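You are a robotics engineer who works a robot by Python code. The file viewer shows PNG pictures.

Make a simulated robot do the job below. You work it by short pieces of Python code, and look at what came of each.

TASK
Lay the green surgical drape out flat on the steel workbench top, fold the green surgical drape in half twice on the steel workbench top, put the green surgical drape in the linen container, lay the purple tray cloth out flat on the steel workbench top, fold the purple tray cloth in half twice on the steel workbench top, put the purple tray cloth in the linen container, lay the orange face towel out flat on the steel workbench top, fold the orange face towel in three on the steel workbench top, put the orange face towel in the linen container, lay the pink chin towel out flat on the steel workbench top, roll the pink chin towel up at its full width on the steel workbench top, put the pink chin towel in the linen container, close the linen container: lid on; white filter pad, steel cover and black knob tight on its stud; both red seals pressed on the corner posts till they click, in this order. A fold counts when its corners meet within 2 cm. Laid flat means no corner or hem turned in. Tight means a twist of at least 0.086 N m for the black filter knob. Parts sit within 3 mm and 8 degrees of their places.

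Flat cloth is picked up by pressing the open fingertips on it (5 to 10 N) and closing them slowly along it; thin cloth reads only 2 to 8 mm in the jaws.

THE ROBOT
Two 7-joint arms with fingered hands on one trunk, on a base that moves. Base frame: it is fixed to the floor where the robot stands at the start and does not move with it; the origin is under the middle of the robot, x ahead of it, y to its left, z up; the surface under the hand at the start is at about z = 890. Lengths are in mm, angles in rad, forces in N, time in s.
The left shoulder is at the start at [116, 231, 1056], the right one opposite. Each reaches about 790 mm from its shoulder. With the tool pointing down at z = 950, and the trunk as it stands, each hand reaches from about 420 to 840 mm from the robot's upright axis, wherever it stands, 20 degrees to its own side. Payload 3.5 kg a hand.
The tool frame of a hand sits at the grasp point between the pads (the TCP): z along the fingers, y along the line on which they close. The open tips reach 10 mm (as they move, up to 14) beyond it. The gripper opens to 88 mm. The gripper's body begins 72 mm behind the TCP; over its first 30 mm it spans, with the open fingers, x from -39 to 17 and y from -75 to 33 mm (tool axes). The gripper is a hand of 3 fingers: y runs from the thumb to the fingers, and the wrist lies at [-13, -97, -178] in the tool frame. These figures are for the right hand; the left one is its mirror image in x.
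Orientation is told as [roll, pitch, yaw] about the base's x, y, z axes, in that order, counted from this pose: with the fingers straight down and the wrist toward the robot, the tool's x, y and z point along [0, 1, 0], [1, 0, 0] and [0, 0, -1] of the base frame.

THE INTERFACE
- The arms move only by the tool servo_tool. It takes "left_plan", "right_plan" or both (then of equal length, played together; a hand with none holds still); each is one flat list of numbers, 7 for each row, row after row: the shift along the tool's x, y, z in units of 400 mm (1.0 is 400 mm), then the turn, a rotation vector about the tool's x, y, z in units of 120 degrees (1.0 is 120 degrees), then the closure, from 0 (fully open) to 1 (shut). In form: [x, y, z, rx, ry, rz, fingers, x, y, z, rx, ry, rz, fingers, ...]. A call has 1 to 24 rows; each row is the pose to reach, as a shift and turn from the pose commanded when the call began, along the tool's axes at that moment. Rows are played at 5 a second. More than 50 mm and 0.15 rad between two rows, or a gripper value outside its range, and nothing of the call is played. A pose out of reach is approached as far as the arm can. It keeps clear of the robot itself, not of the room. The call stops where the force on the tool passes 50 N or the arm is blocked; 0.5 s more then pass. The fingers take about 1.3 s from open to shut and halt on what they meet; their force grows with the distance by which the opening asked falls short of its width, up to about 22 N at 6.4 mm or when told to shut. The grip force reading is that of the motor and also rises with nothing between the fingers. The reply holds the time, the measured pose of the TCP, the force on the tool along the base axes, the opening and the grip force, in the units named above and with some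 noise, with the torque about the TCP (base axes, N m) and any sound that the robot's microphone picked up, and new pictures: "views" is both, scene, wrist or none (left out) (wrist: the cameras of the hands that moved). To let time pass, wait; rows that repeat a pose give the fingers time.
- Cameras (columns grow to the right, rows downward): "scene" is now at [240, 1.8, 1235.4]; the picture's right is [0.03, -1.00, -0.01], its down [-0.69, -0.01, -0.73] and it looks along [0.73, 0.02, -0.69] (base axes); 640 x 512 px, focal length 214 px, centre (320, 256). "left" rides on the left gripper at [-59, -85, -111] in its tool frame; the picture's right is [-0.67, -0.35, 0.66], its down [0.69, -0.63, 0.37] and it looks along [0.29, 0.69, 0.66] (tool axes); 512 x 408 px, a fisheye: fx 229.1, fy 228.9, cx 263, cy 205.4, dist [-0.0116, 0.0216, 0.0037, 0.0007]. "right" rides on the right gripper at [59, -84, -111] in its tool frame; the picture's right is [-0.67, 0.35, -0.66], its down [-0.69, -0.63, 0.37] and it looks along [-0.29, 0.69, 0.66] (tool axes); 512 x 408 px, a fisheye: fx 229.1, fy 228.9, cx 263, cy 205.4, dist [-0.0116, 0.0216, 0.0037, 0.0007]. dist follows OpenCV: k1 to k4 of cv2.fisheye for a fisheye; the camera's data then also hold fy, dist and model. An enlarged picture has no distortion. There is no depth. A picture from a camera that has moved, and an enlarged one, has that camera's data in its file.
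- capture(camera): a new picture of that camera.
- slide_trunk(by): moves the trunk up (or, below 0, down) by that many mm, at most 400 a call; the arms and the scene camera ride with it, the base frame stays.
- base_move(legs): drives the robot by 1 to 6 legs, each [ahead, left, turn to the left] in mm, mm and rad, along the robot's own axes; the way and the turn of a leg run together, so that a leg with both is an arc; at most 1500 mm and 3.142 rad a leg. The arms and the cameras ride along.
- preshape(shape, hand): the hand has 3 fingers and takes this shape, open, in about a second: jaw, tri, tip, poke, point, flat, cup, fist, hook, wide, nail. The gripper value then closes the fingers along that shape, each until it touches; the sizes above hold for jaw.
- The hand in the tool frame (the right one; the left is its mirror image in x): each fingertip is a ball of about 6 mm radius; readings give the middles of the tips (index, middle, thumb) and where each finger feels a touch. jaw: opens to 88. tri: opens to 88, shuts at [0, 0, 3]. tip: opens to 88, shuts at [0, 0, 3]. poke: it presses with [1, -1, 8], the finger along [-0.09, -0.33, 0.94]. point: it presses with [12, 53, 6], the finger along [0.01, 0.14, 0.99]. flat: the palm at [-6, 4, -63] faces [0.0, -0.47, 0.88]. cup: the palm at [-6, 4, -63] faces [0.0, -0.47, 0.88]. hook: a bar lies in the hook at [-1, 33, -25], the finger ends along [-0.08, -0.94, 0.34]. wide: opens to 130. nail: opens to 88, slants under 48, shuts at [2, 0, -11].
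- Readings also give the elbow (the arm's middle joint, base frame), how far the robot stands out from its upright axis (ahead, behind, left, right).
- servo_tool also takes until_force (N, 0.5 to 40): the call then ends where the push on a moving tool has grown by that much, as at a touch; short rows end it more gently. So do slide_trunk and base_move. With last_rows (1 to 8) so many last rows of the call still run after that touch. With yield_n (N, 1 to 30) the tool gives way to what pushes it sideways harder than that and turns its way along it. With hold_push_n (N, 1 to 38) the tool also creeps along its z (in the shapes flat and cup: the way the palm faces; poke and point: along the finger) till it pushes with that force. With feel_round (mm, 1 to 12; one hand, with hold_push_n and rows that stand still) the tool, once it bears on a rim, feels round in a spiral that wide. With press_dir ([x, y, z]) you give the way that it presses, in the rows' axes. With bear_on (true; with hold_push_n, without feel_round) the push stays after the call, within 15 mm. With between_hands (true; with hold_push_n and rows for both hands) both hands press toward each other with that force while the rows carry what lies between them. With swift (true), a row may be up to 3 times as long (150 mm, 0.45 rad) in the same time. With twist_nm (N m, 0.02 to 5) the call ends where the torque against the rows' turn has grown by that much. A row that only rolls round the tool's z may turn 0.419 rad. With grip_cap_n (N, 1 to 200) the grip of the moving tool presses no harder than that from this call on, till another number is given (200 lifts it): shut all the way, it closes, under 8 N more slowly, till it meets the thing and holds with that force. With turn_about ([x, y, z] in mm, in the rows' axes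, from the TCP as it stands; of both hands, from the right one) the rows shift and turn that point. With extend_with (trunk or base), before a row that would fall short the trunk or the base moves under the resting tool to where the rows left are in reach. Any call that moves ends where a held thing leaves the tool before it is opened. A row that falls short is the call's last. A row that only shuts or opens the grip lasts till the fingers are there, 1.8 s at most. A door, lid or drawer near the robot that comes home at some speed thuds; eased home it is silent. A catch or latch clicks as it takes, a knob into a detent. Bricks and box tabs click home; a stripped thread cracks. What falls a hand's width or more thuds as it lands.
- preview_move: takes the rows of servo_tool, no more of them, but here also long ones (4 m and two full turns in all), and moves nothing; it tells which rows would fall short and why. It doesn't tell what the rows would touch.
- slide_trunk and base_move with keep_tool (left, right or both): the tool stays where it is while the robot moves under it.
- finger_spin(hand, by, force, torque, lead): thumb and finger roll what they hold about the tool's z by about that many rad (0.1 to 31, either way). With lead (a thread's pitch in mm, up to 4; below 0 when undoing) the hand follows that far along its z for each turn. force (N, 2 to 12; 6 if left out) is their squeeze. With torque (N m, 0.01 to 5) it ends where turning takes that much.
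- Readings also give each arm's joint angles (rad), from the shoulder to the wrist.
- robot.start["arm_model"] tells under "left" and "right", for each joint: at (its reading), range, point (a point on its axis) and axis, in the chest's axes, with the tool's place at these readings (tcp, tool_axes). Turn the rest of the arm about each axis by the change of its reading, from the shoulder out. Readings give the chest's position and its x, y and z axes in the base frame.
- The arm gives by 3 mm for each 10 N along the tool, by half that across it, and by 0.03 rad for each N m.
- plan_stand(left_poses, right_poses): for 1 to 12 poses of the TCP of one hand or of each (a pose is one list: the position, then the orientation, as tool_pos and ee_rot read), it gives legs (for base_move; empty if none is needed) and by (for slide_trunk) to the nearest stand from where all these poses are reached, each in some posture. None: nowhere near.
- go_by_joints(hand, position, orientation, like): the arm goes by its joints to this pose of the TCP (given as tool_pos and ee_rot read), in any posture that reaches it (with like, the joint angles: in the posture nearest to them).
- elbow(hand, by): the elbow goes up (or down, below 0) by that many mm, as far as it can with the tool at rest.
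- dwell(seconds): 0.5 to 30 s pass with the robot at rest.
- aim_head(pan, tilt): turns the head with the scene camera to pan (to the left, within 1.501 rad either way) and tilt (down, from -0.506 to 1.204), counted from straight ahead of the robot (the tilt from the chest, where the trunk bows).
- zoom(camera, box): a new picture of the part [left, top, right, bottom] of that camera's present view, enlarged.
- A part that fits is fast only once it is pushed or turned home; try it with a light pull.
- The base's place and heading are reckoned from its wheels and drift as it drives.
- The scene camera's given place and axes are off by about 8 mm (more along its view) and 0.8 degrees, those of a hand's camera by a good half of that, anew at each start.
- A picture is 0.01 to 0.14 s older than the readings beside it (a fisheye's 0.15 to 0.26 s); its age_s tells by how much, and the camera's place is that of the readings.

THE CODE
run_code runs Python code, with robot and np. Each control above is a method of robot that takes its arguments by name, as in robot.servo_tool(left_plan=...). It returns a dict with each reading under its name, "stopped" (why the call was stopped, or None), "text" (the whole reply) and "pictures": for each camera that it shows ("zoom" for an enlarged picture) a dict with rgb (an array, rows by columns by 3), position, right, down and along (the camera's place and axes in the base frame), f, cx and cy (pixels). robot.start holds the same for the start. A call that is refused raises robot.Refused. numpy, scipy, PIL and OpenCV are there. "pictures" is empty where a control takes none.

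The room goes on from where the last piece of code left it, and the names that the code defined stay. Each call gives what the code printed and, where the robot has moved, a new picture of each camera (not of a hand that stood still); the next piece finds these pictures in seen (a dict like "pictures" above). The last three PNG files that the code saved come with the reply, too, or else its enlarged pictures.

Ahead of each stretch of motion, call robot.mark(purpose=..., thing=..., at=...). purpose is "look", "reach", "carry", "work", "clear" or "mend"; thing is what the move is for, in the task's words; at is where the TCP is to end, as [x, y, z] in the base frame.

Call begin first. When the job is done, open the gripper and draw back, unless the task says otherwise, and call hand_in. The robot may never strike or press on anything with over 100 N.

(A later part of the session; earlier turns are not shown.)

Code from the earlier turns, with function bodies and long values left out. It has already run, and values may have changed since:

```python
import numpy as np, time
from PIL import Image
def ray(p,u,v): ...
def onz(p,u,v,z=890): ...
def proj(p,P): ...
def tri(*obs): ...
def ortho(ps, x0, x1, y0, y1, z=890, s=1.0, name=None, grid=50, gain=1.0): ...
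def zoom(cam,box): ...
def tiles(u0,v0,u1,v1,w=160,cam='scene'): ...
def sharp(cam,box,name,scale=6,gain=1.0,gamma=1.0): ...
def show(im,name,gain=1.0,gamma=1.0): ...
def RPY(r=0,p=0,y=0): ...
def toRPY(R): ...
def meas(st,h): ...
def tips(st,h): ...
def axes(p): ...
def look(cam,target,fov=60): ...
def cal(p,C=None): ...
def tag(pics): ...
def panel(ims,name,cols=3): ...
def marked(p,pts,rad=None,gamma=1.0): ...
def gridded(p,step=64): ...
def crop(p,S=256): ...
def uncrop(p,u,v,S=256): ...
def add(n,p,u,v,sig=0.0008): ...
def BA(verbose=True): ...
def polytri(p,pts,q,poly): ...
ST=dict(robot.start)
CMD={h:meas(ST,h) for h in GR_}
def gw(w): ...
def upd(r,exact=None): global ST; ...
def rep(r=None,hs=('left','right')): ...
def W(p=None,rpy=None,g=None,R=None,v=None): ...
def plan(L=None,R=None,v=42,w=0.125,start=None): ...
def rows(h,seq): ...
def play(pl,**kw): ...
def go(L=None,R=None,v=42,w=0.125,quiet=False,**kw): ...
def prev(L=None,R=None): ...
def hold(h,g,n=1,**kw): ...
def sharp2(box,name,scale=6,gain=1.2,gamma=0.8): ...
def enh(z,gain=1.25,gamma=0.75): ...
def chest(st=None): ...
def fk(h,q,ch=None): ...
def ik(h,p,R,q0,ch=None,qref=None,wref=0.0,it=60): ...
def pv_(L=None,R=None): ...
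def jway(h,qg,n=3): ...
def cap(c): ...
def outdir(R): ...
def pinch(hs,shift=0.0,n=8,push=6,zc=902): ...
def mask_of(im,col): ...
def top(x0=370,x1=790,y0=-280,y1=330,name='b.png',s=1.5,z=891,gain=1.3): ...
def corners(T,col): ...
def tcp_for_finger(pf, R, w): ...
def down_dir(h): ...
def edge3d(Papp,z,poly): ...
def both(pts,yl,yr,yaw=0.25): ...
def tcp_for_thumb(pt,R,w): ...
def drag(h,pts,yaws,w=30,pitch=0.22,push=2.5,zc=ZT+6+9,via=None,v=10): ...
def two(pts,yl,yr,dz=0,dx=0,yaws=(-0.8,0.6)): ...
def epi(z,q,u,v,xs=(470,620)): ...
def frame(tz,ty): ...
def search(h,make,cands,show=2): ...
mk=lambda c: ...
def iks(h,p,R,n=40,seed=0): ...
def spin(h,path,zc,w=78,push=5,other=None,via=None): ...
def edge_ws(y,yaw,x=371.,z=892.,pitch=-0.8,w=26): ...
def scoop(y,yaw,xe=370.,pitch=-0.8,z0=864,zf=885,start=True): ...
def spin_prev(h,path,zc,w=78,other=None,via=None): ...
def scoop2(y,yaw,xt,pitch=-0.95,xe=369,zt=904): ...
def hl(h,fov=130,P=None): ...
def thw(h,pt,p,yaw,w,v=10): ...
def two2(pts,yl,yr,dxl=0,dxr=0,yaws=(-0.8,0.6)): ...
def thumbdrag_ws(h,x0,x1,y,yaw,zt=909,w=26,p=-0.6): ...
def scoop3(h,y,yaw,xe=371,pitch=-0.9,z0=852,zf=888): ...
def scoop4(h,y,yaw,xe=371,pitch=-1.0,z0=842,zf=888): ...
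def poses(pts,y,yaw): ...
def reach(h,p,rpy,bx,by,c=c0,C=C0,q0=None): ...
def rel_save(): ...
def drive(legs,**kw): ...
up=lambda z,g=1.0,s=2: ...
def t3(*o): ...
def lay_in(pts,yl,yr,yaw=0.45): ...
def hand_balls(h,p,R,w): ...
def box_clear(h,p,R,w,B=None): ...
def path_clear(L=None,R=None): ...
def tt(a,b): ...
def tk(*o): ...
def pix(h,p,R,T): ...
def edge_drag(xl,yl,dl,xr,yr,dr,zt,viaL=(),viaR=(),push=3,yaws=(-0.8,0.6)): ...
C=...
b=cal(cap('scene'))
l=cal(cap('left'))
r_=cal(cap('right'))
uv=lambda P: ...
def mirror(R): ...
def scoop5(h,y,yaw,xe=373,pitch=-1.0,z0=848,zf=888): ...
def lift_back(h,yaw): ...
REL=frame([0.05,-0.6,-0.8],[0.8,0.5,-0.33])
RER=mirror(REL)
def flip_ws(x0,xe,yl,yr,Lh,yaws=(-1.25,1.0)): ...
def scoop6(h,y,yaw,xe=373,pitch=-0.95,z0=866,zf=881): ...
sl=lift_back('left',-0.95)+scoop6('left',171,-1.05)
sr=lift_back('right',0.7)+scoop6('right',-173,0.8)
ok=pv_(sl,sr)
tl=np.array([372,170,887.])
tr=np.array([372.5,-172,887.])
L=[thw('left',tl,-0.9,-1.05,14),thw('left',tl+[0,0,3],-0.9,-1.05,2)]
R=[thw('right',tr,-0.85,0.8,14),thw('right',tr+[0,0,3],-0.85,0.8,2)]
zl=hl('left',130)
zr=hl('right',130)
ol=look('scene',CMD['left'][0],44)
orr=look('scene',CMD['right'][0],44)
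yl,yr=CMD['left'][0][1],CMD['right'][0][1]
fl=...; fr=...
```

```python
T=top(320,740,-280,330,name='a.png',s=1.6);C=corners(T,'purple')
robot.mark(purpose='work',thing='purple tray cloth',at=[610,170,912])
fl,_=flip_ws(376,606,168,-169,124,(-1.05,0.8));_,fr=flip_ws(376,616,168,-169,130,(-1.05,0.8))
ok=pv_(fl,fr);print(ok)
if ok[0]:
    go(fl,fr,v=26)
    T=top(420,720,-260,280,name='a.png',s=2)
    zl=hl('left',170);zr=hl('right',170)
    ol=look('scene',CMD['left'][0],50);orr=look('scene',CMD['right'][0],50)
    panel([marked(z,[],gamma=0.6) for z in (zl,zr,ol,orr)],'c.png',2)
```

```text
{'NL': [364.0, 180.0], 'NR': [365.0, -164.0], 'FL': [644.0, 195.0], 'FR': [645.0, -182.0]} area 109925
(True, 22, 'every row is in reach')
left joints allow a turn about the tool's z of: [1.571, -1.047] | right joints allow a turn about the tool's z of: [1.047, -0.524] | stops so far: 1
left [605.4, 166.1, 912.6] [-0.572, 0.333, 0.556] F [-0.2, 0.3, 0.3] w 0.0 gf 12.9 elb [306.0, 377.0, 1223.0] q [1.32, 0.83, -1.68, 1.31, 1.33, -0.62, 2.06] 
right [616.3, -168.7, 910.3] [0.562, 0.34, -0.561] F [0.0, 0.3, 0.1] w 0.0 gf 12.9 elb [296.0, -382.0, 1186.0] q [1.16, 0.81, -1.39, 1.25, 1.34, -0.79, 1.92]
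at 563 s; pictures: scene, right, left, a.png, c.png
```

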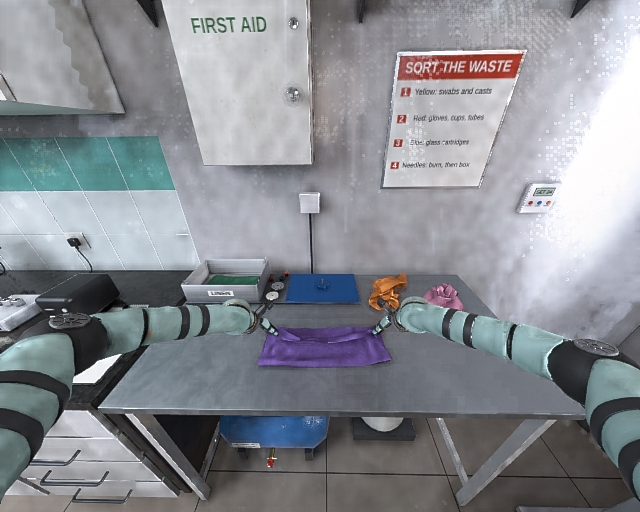

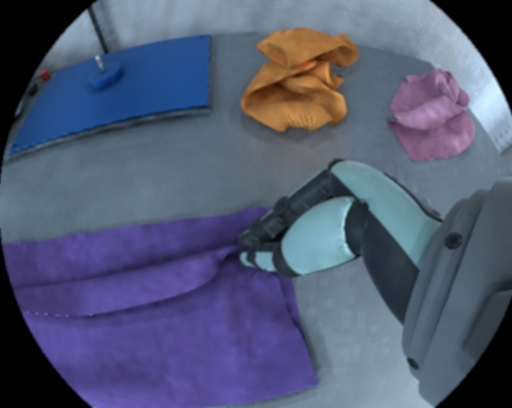

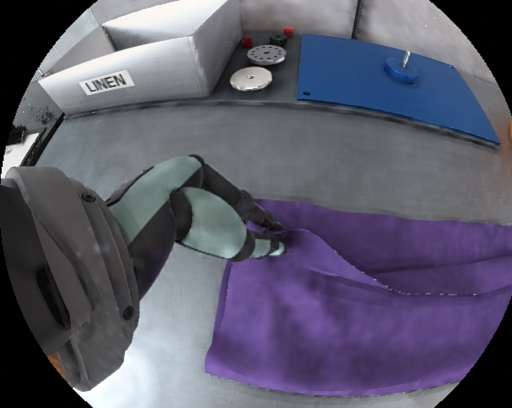

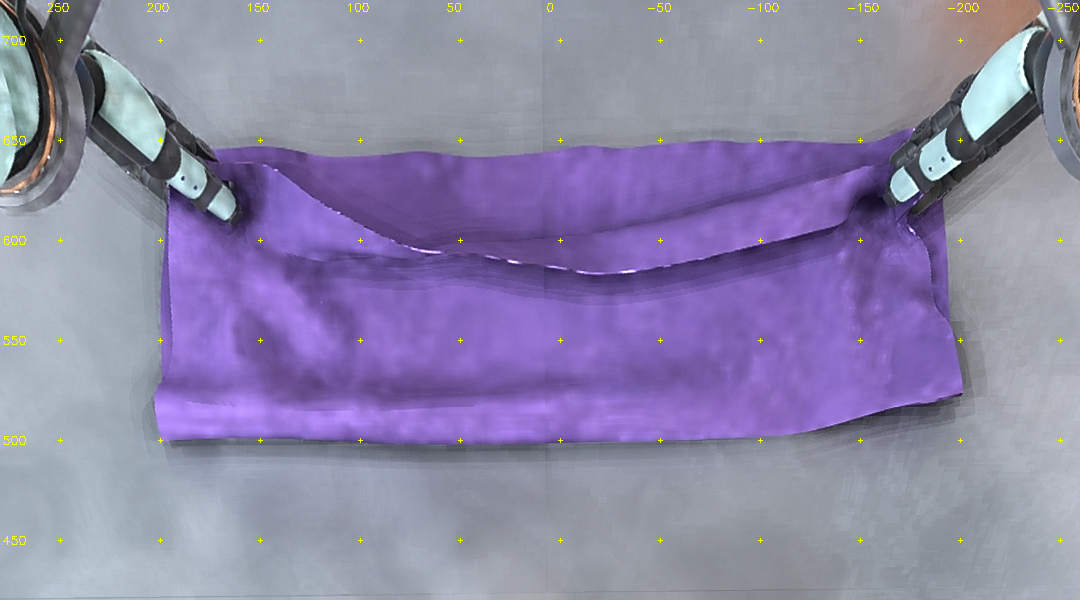

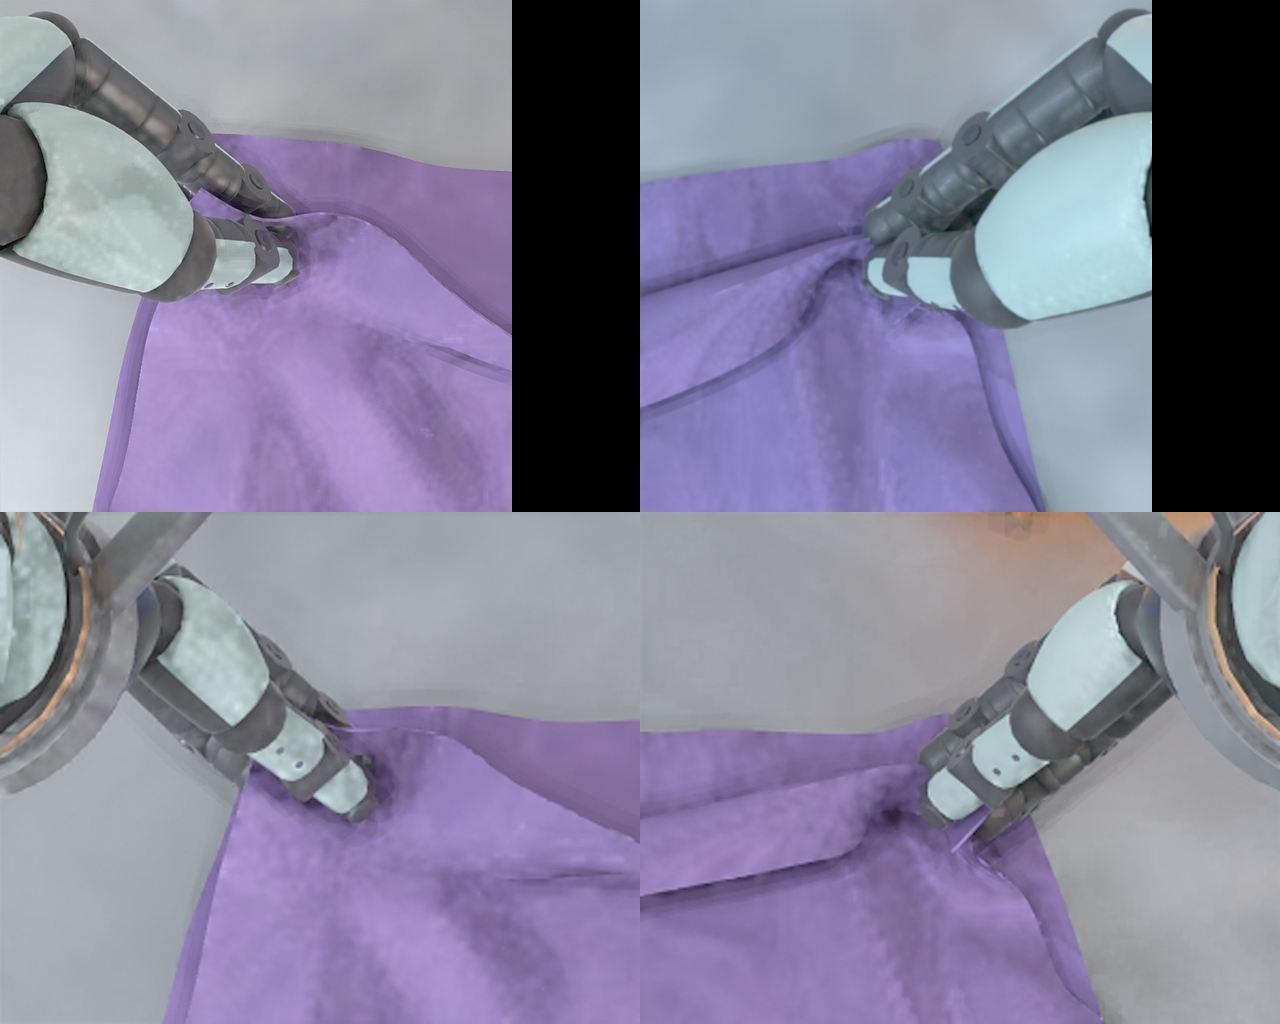

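```python
robot.mark(purpose='work',thing='purple tray cloth',at=[604,175,922])
go([W([604,175,922])],[W([613,-175,922])],v=6)
T=top(420,720,-260,280,name='a.png',s=2)
```

```text
left joints allow a turn about the tool's z of: [1.571, -1.222] | right joints allow a turn about the tool's z of: [1.047, -0.524] | stops so far: 1
left [604.8, 172.9, 922.3] [-0.572, 0.334, 0.56] F [-0.4, -0.4, -0.6] w 0.0 gf 12.7 elb [302.0, 387.0, 1228.0] q [1.33, 0.86, -1.68, 1.34, 1.34, -0.63, 2.06] 
right [614.1, -175.6, 920.3] [0.562, 0.338, -0.561] F [-0.3, -0.6, 1.1] w 0.0 gf 12.8 elb [293.0, -390.0, 1191.0] q [1.17, 0.84, -1.38, 1.29, 1.34, -0.81, 1.93]
at 564 s; pictures: scene, right, left, a.png
```

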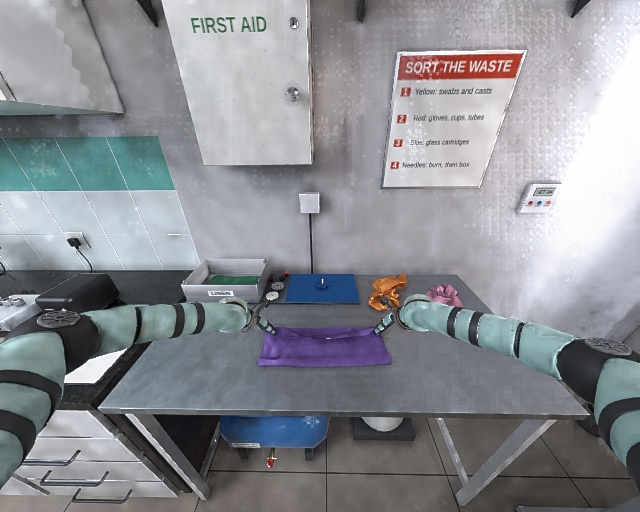

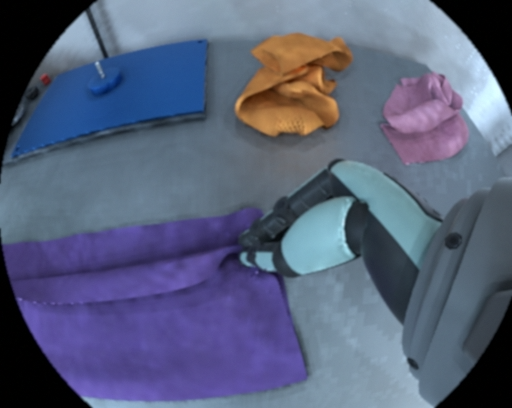

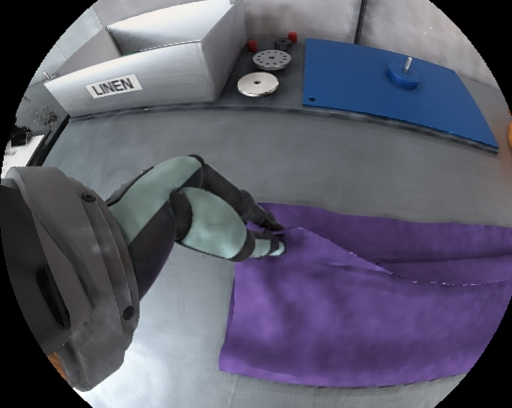

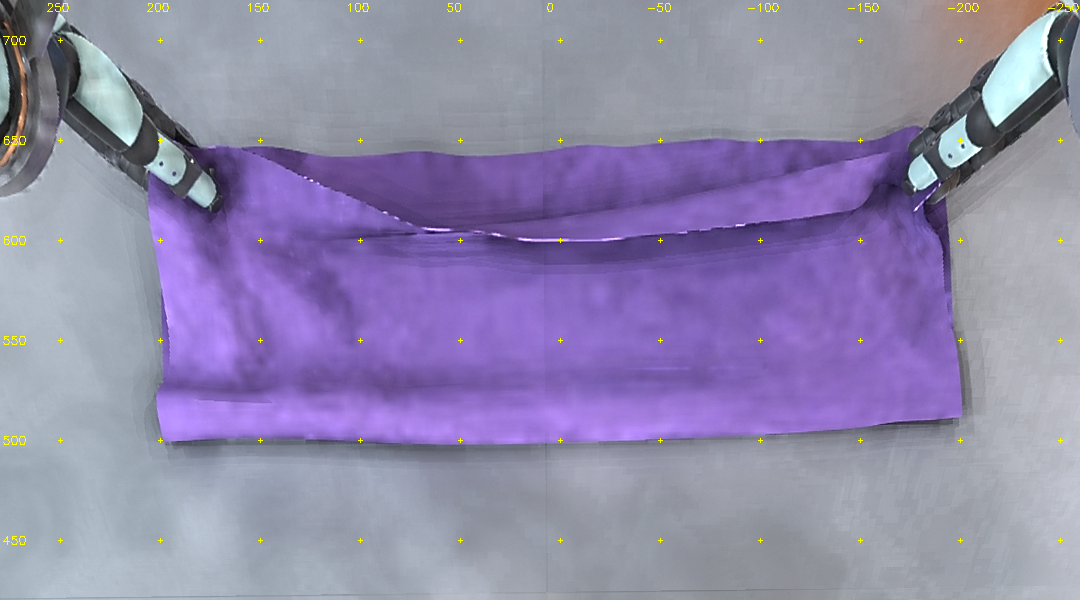

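```python
go([W([604,179,922])],[W([613,-179,922])],v=5)
T=top(420,720,-260,280,name='a.png',s=2)
zl=hl('left',170);zr=hl('right',130);orr=look('scene',CMD['right'][0],36);ol=look('left',CMD['right'][0]+[0,60,0],70)
panel([marked(z,[],gamma=0.6) for z in (zl,zr,ol,orr)],'c.png',2)
```

```text
left joints allow a turn about the tool's z of: [1.571, -1.222] | right joints allow a turn about the tool's z of: [1.047, -0.524] | stops so far: 1
left [603.9, 177.0, 922.6] [-0.572, 0.334, 0.56] F [0.6, -0.2, -0.7] w 0.0 gf 13.1 elb [303.0, 389.0, 1232.0] q [1.33, 0.87, -1.68, 1.35, 1.35, -0.63, 2.05] 
right [613.7, -178.2, 920.0] [0.562, 0.338, -0.561] F [0.4, 1.0, 0.0] w 0.0 gf 13.0 elb [293.0, -392.0, 1194.0] q [1.17, 0.85, -1.38, 1.29, 1.35, -0.8, 1.92]
at 565 s; pictures: scene, right, left, a.png, c.png
```

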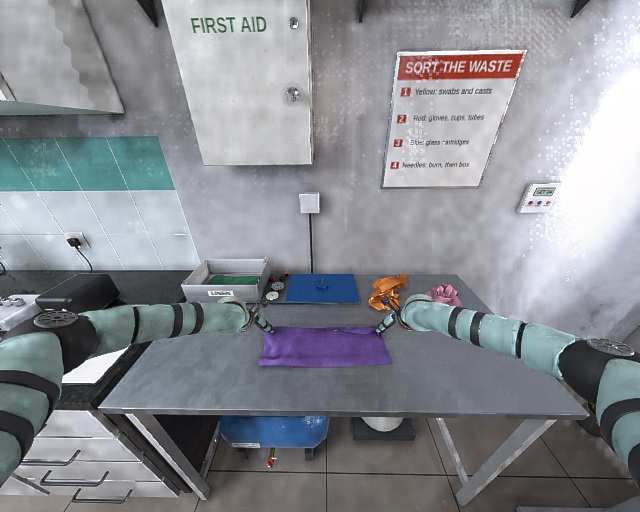

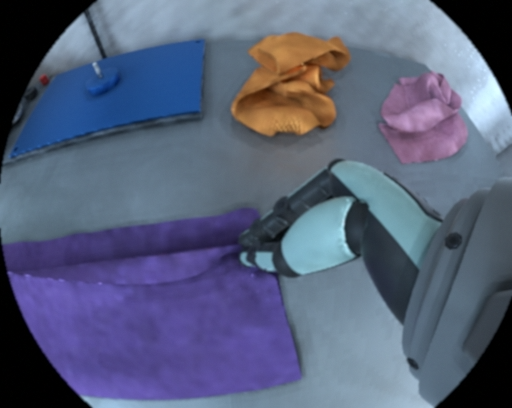

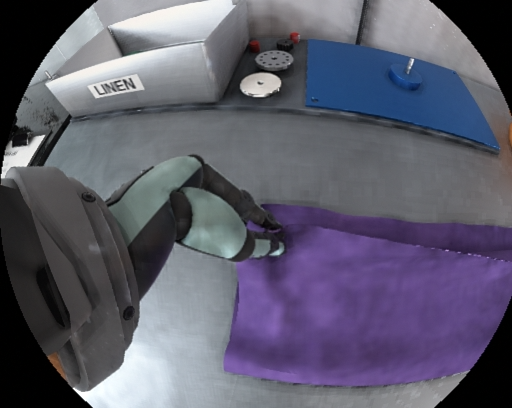

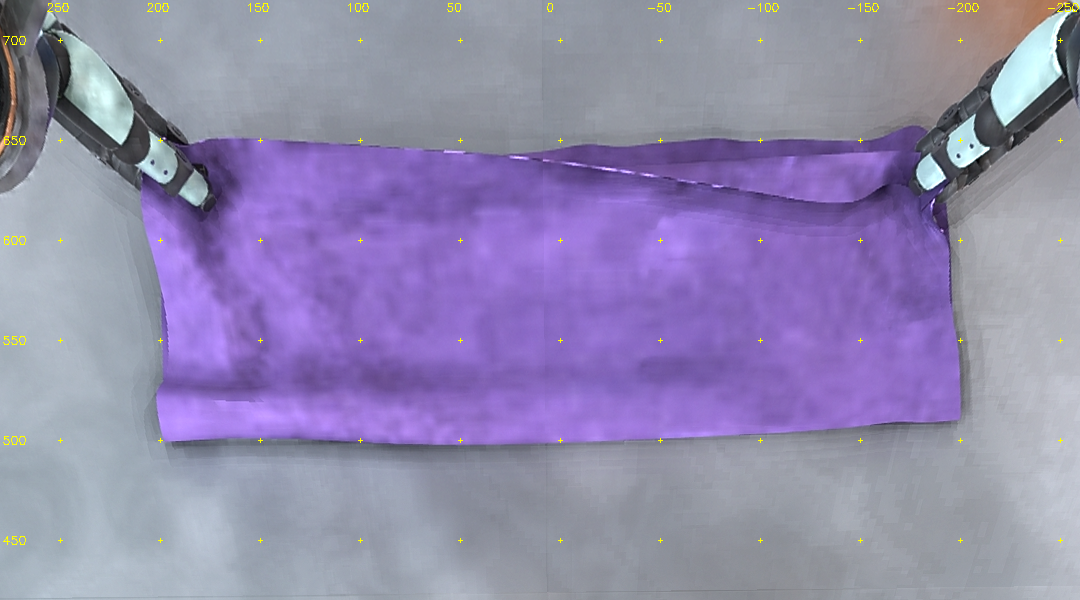

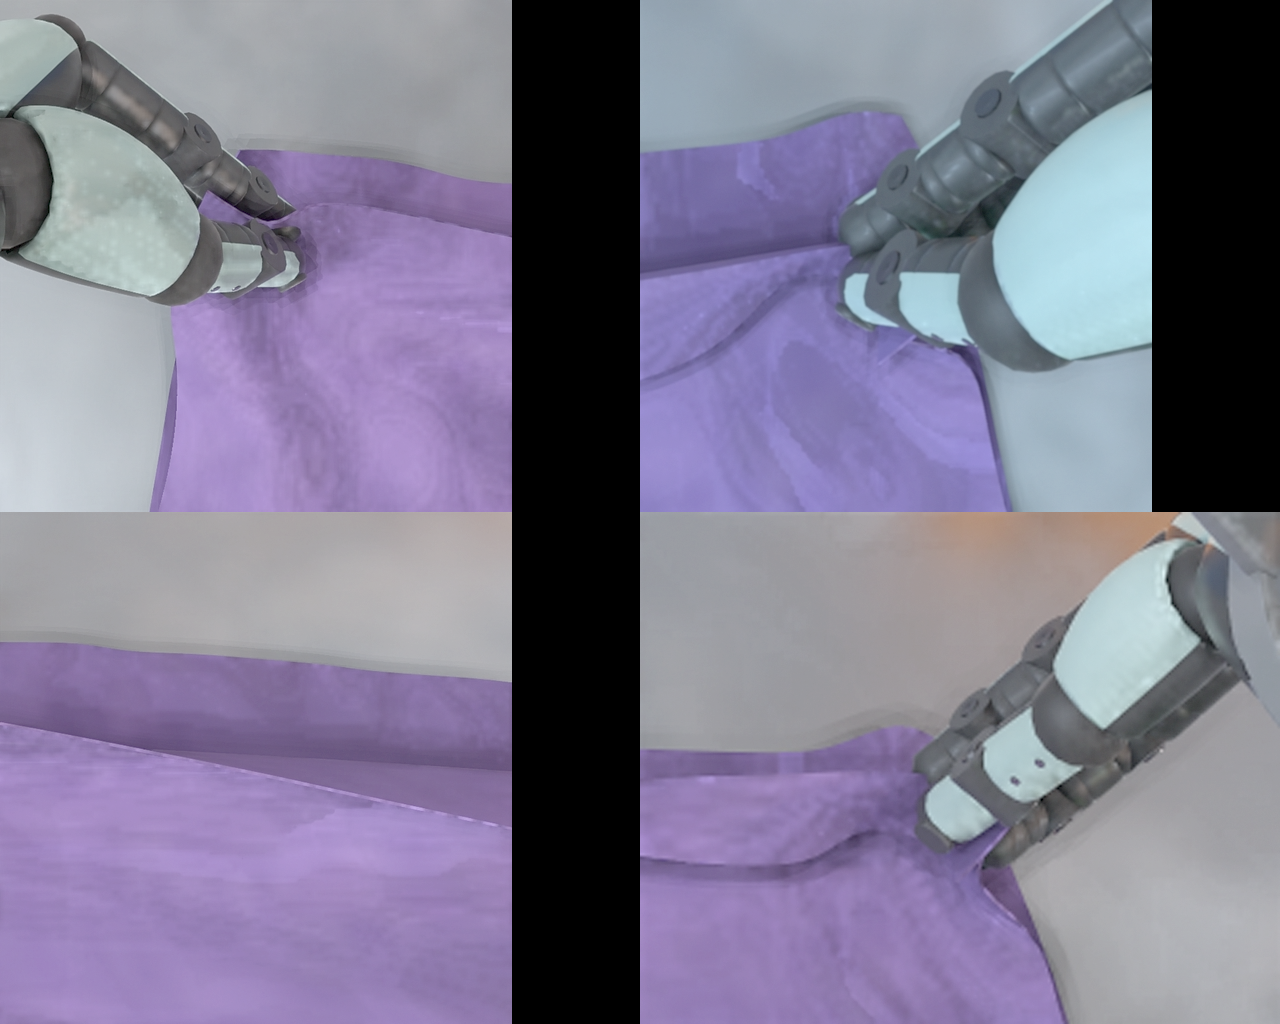

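```python
robot.mark(purpose='clear',thing='purple tray cloth',at=[625,235,945])
go([W([610,175,911],v=8)],[W([617,-178,911],v=8)],quiet=True)
def fw(h,pf,R,w,v=10): return W(tcp_for_finger(pf,R,w),R=R,g=gw(w),v=v)
pl_=tips(ST,'left')[:2].mean(0);pr_=tips(ST,'right')[:2].mean(0);print(pl_.round(),pr_.round())
L=[fw('left',pl_+[2,0,0],REL,20),fw('left',pl_+[8,18,1],REL,24),fw('left',pl_+[10,46,8],REL,26,14),fw('left',pl_+[-5,70,40],REL,26,24)]
R=[fw('right',pr_+[2,0,0],RER,20),fw('right',pr_+[8,-16,1],RER,24),fw('right',pr_+[10,-44,8],RER,26,14),fw('right',pr_+[-5,-70,40],RER,26,24)]
ok=pv_(L,R);print(ok)
if ok[0]:
    go(L,R)
    T=top(420,720,-260,280,name='a.png',s=2)
    zl=look('left',[635,185,895],110);zr=look('right',[640,-175,895],110)
    panel([up(z,0.55,1.5) for z in (zl,zr)],'c.png',2)
```

```text
[609. 175. 907.] [ 615. -177.  907.]
(True, 9, 'every row is in reach')
left joints allow a turn about the tool's z of: [0.349, -1.396] | right joints allow a turn about the tool's z of: [1.396, -0.349] | stops so far: 1
left [588.5, 235.8, 955.6] [-0.567, 0.338, 0.562] F [-0.6, 0.6, 0.9] w 25.2 gf 0.1 elb [275.0, 431.0, 1263.0] q [1.36, 1.06, -1.7, 1.46, 1.48, -0.61, 1.9] 
right [594.7, -239.3, 956.1] [0.562, 0.338, -0.563] F [-0.7, -0.1, 0.3] w 26.2 gf 0.1 elb [262.0, -441.0, 1220.0] q [1.16, 1.05, -1.37, 1.43, 1.46, -0.8, 1.82]
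at 569 s; pictures: scene, right, left, a.png, c.png
```

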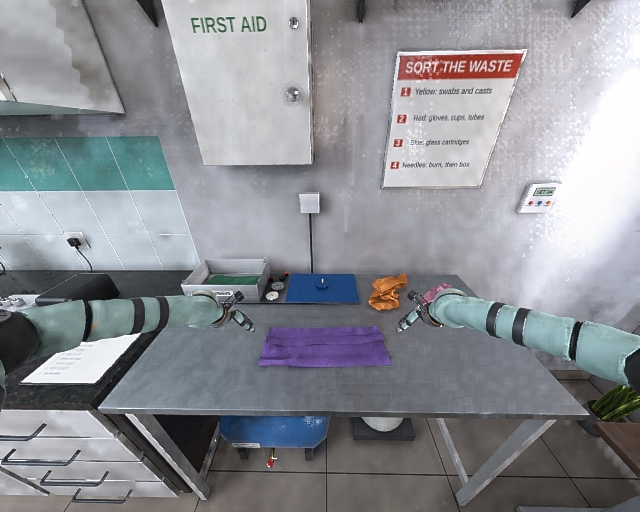

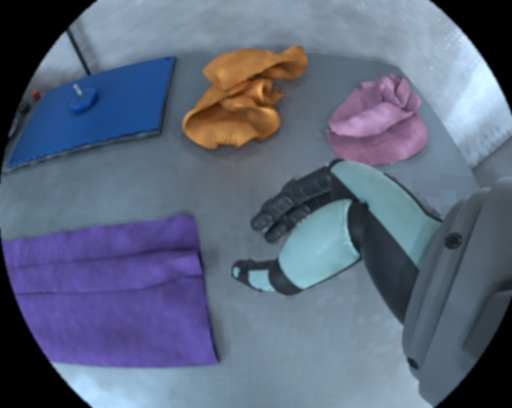

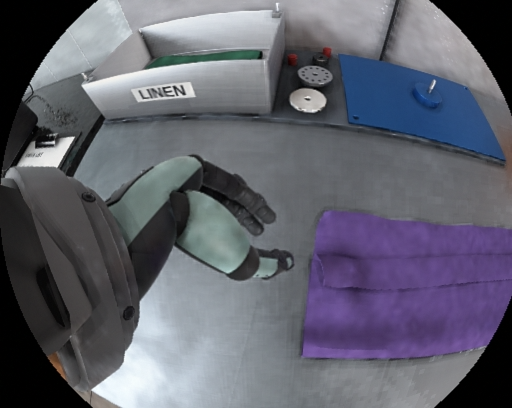

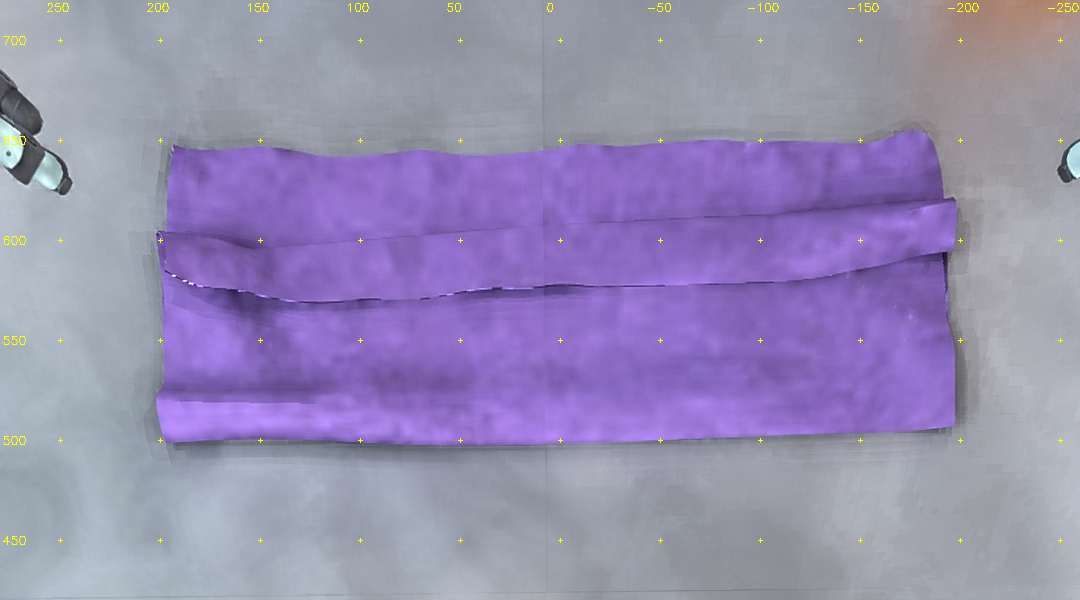

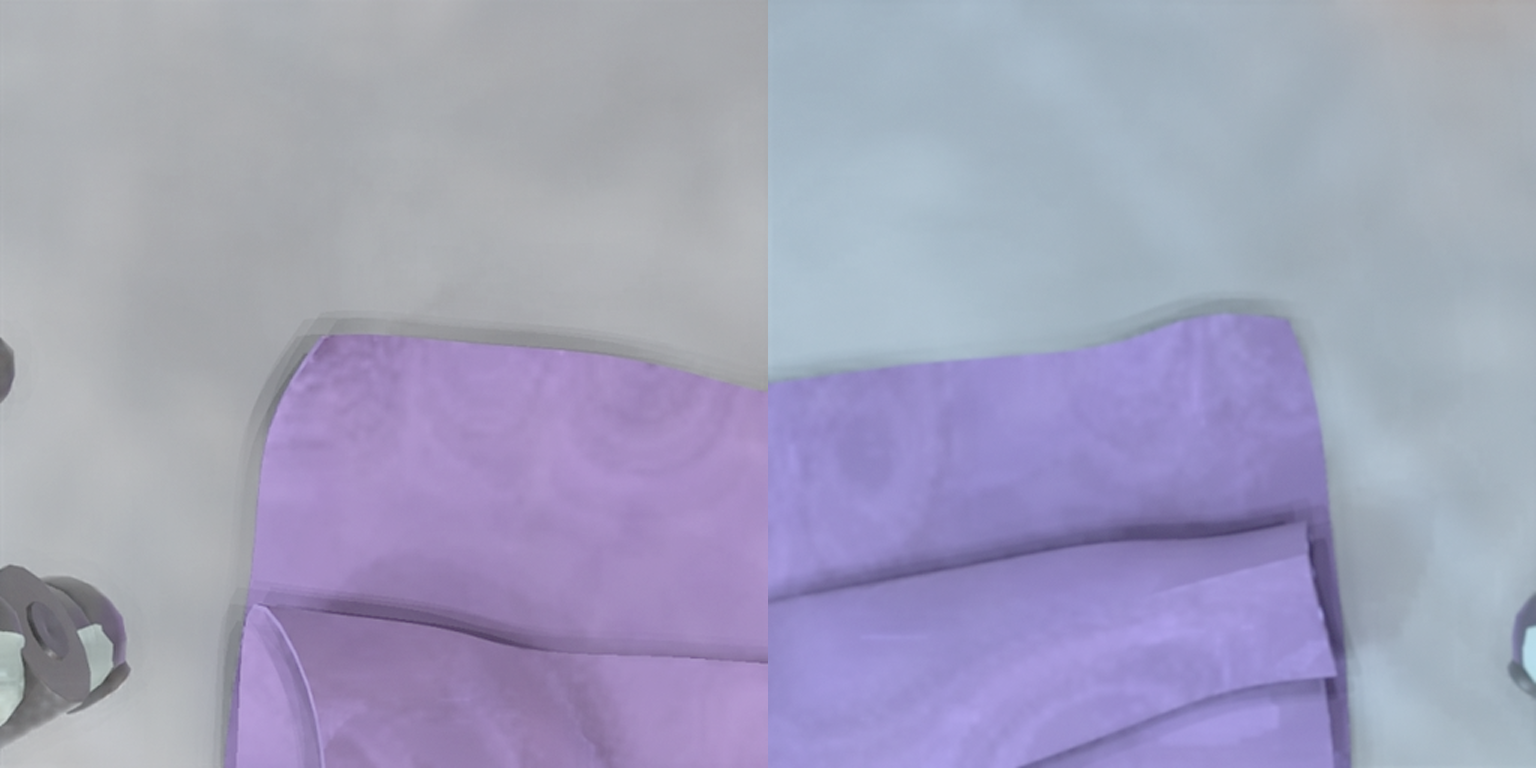

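```python
z1=look('scene',[590,170,900],44);z2=look('left',[590,170,900],110);z3=look('right',[590,150,900],60);z4=look('scene',[605,-170,900],44)
panel([up(z,0.5,1.3) for z in (z1,z2,z3,z4)],'c.png',2)
```

```text
at 569 s; pictures: c.png
```

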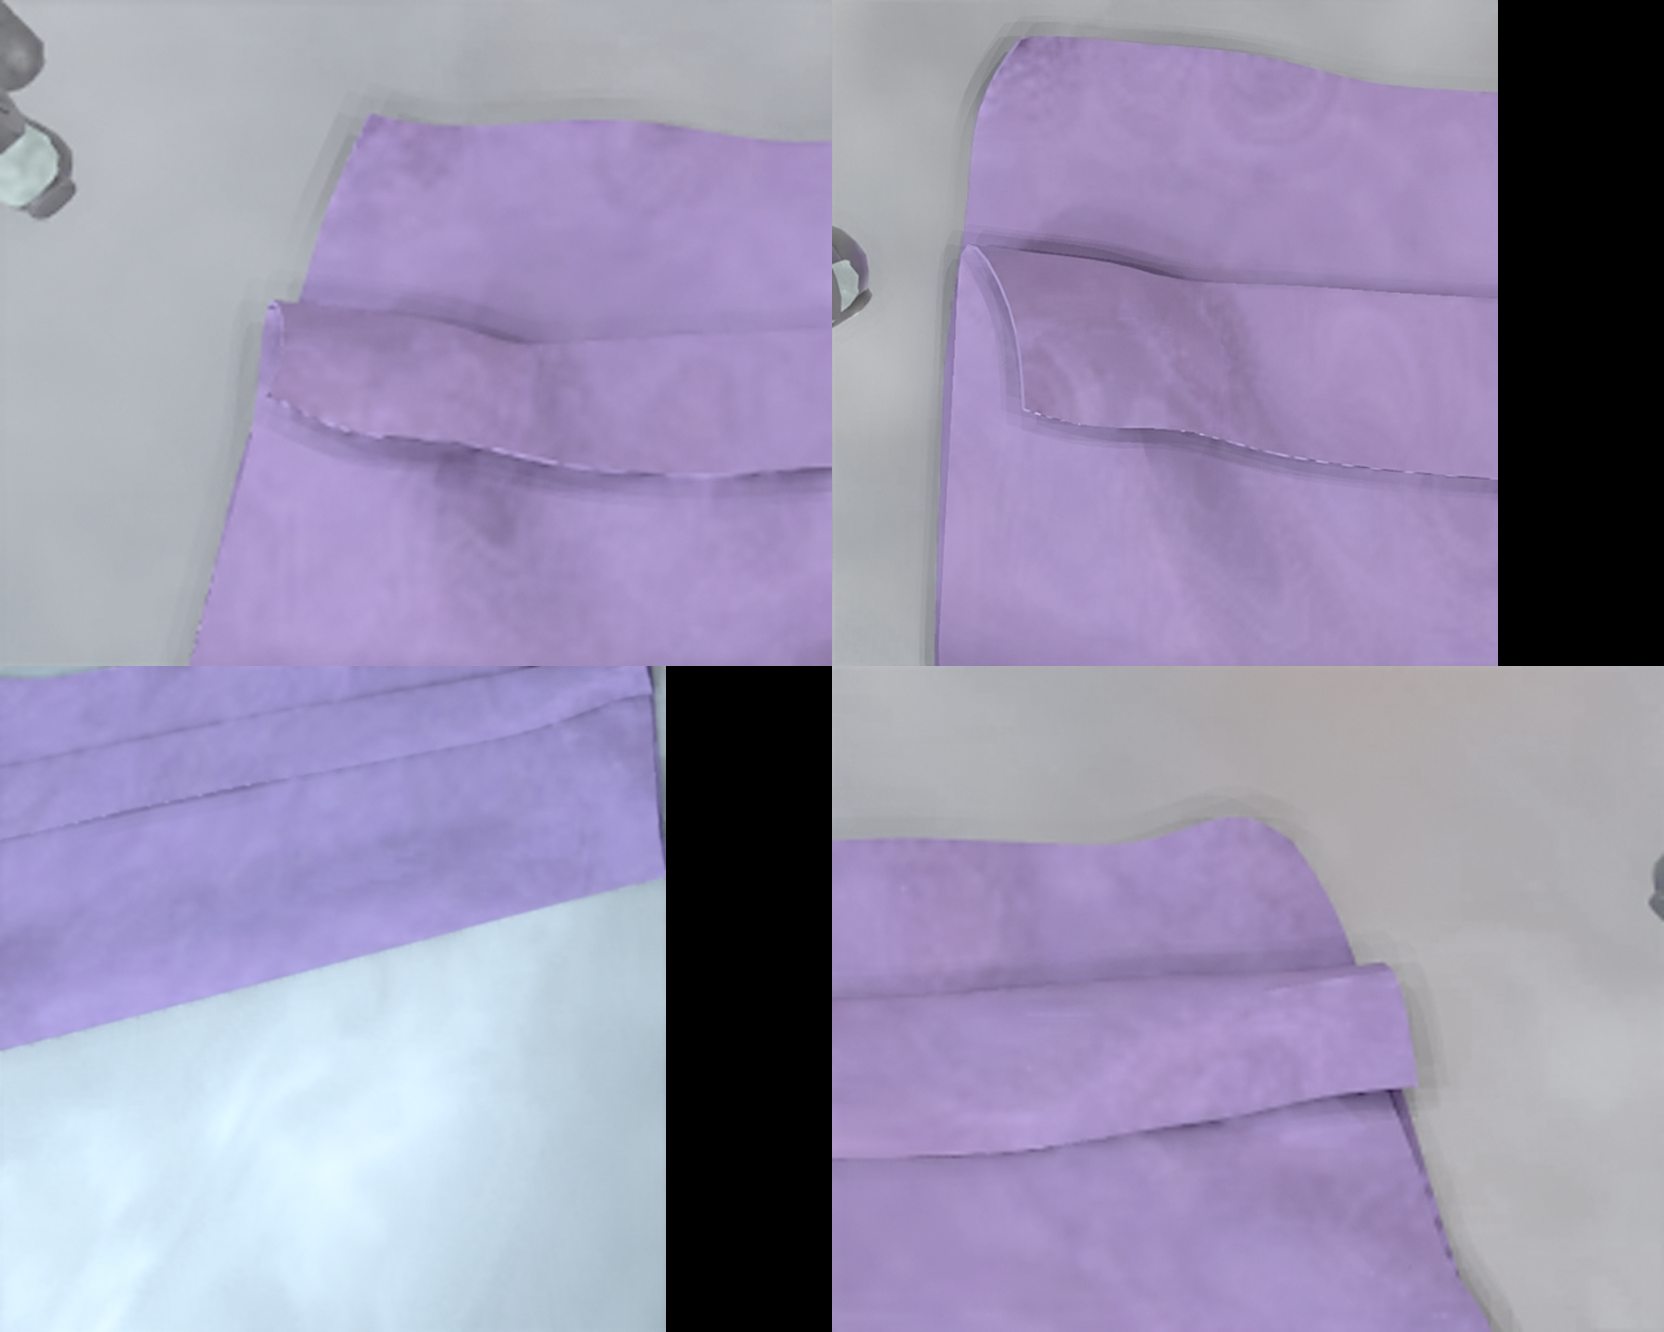

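```python
k=1.3;S,Lc=cal(z1),cal(z2)
print('corner',*tk((S,268,396),(Lc,1025-832,410)),'fold',*tk((S,273,302),(Lc,970-832,246)),'FL',*tk((S,373,115),(Lc,1025-832,38)))
_=polytri(z1,[(u/k,v/k) for u,v in [(340,429),(460,445),(600,471),(780,473)]],z2,[((u-832)/k,v/k) for u,v in [(1025,410),(1080,425),(1180,431),(1300,460),(1400,470),(1497,479)]])
z5=look('right',[605,-170,900],110);S4,R5=cal(z4),cal(z5);Image.fromarray(up(z5,0.5,1.3)).save('c.png')
```

```text
corner [564.  189.  916.4] [0.1, 0.1] fold [593.7 197.5 903.2] [0.6, 0.6] FL [638.8 189.2 900.9] [0.4, 0.4]
(261.53846153846155, 330.0) [563.8 177.8 908.5] [0.0, 0.0]
(353.8461538461538, 342.3076923076923) [565.9 158.5 902.1] [0.0, 0.0]
(461.53846153846155, 362.3076923076923) [565.  135.1 896.8] [0.1, 0.1]
(600.0, 363.8461538461538) [567.  104.9 894. ] [0.1, 0.1]
at 569 s; pictures: c.png
```

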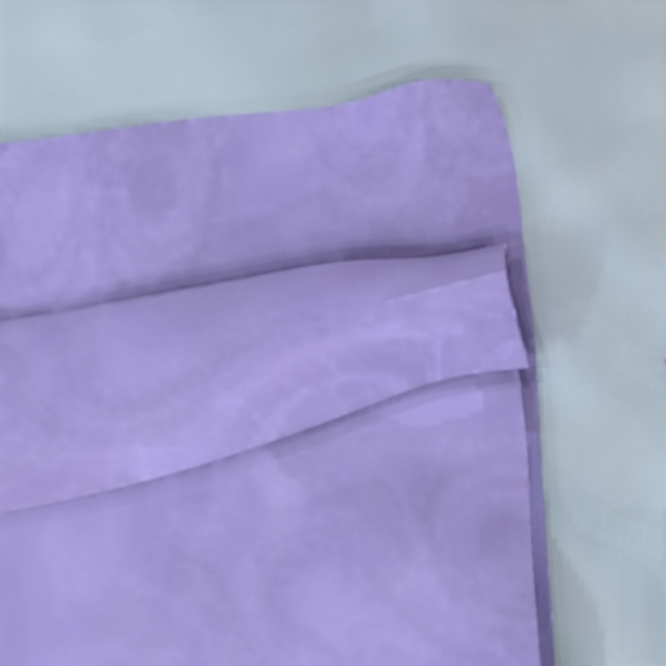

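```python
robot.mark(purpose='mend',thing='purple tray cloth',at=[635,-20,930])
zt=902.5
f=lambda x,y,z,yaw,v=10,p=-0.55:thw('left',[x,y,z],p,yaw,72,v)
L=[W([555,205,965],[-0.2,-0.2,0.0],g=gw(60)),f(538,184,zt+16,-0.35,24),f(540,182,zt,-0.35),f(575,176,zt,-0.4,8),f(600,168,zt+1,-0.5,8),f(612,150,zt+1,-0.6,8),f(615,80,zt+1,-0.8,12),f(619,10,zt+1,-0.85,12)]
ok=pv_(L);print(ok)
if ok[0]:
    go(L,v=30)
    T=top(420,720,-260,280,name='a.png',s=2)
```

```text
(True, 37, 'every row is in reach')
left joints allow a turn about the tool's z of: [0.524, -2.094] | stops so far: 1
left [642.8, -19.0, 928.1] [-0.003, -0.547, -0.85] F [0.0, -0.5, 0.7] w 72.6 gf 0.0 elb [314.0, 274.0, 1133.0] q [1.12, 0.39, -1.27, 0.88, -0.69, 0.17, 1.82]
at 577 s; pictures: scene, left, a.png
```

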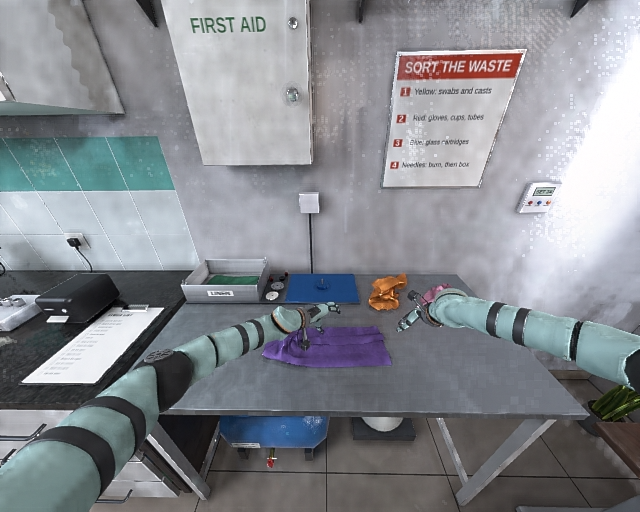

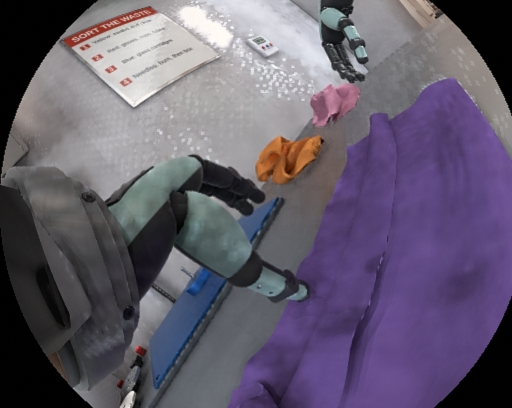

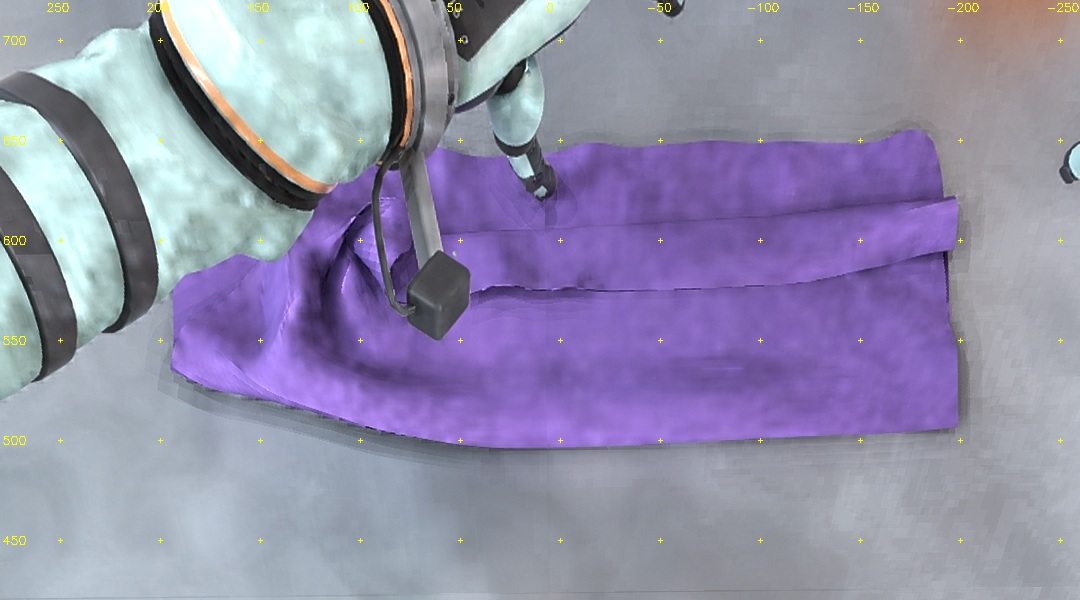

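```python
robot.mark(purpose='mend',thing='purple tray cloth',at=[500,230,985])
go([W([630,0,965],[0,-0.5,-0.8]),W([500,230,985],[0,-0.45,-0.75],g=gw(30))])
T=top(420,720,-260,280,name='a.png',s=2)
z1=look('scene',[585,130,900],64);z2=look('left',[590,130,900],150)
panel([up(z,0.5,1.4) for z in (z1,z2)],'c.png',2)
```

```text
left joints allow a turn about the tool's z of: [4.538, -1.745] | stops so far: 1
left [500.5, 230.6, 984.7] [-0.002, -0.456, -0.753] F [-0.3, 0.0, 0.0] w 29.3 gf 0.1 elb [180.0, 504.0, 1238.0] q [0.96, 1.36, -1.36, 1.87, -0.71, -0.0, 2.09]
at 580 s; pictures: scene, left, a.png, c.png
```

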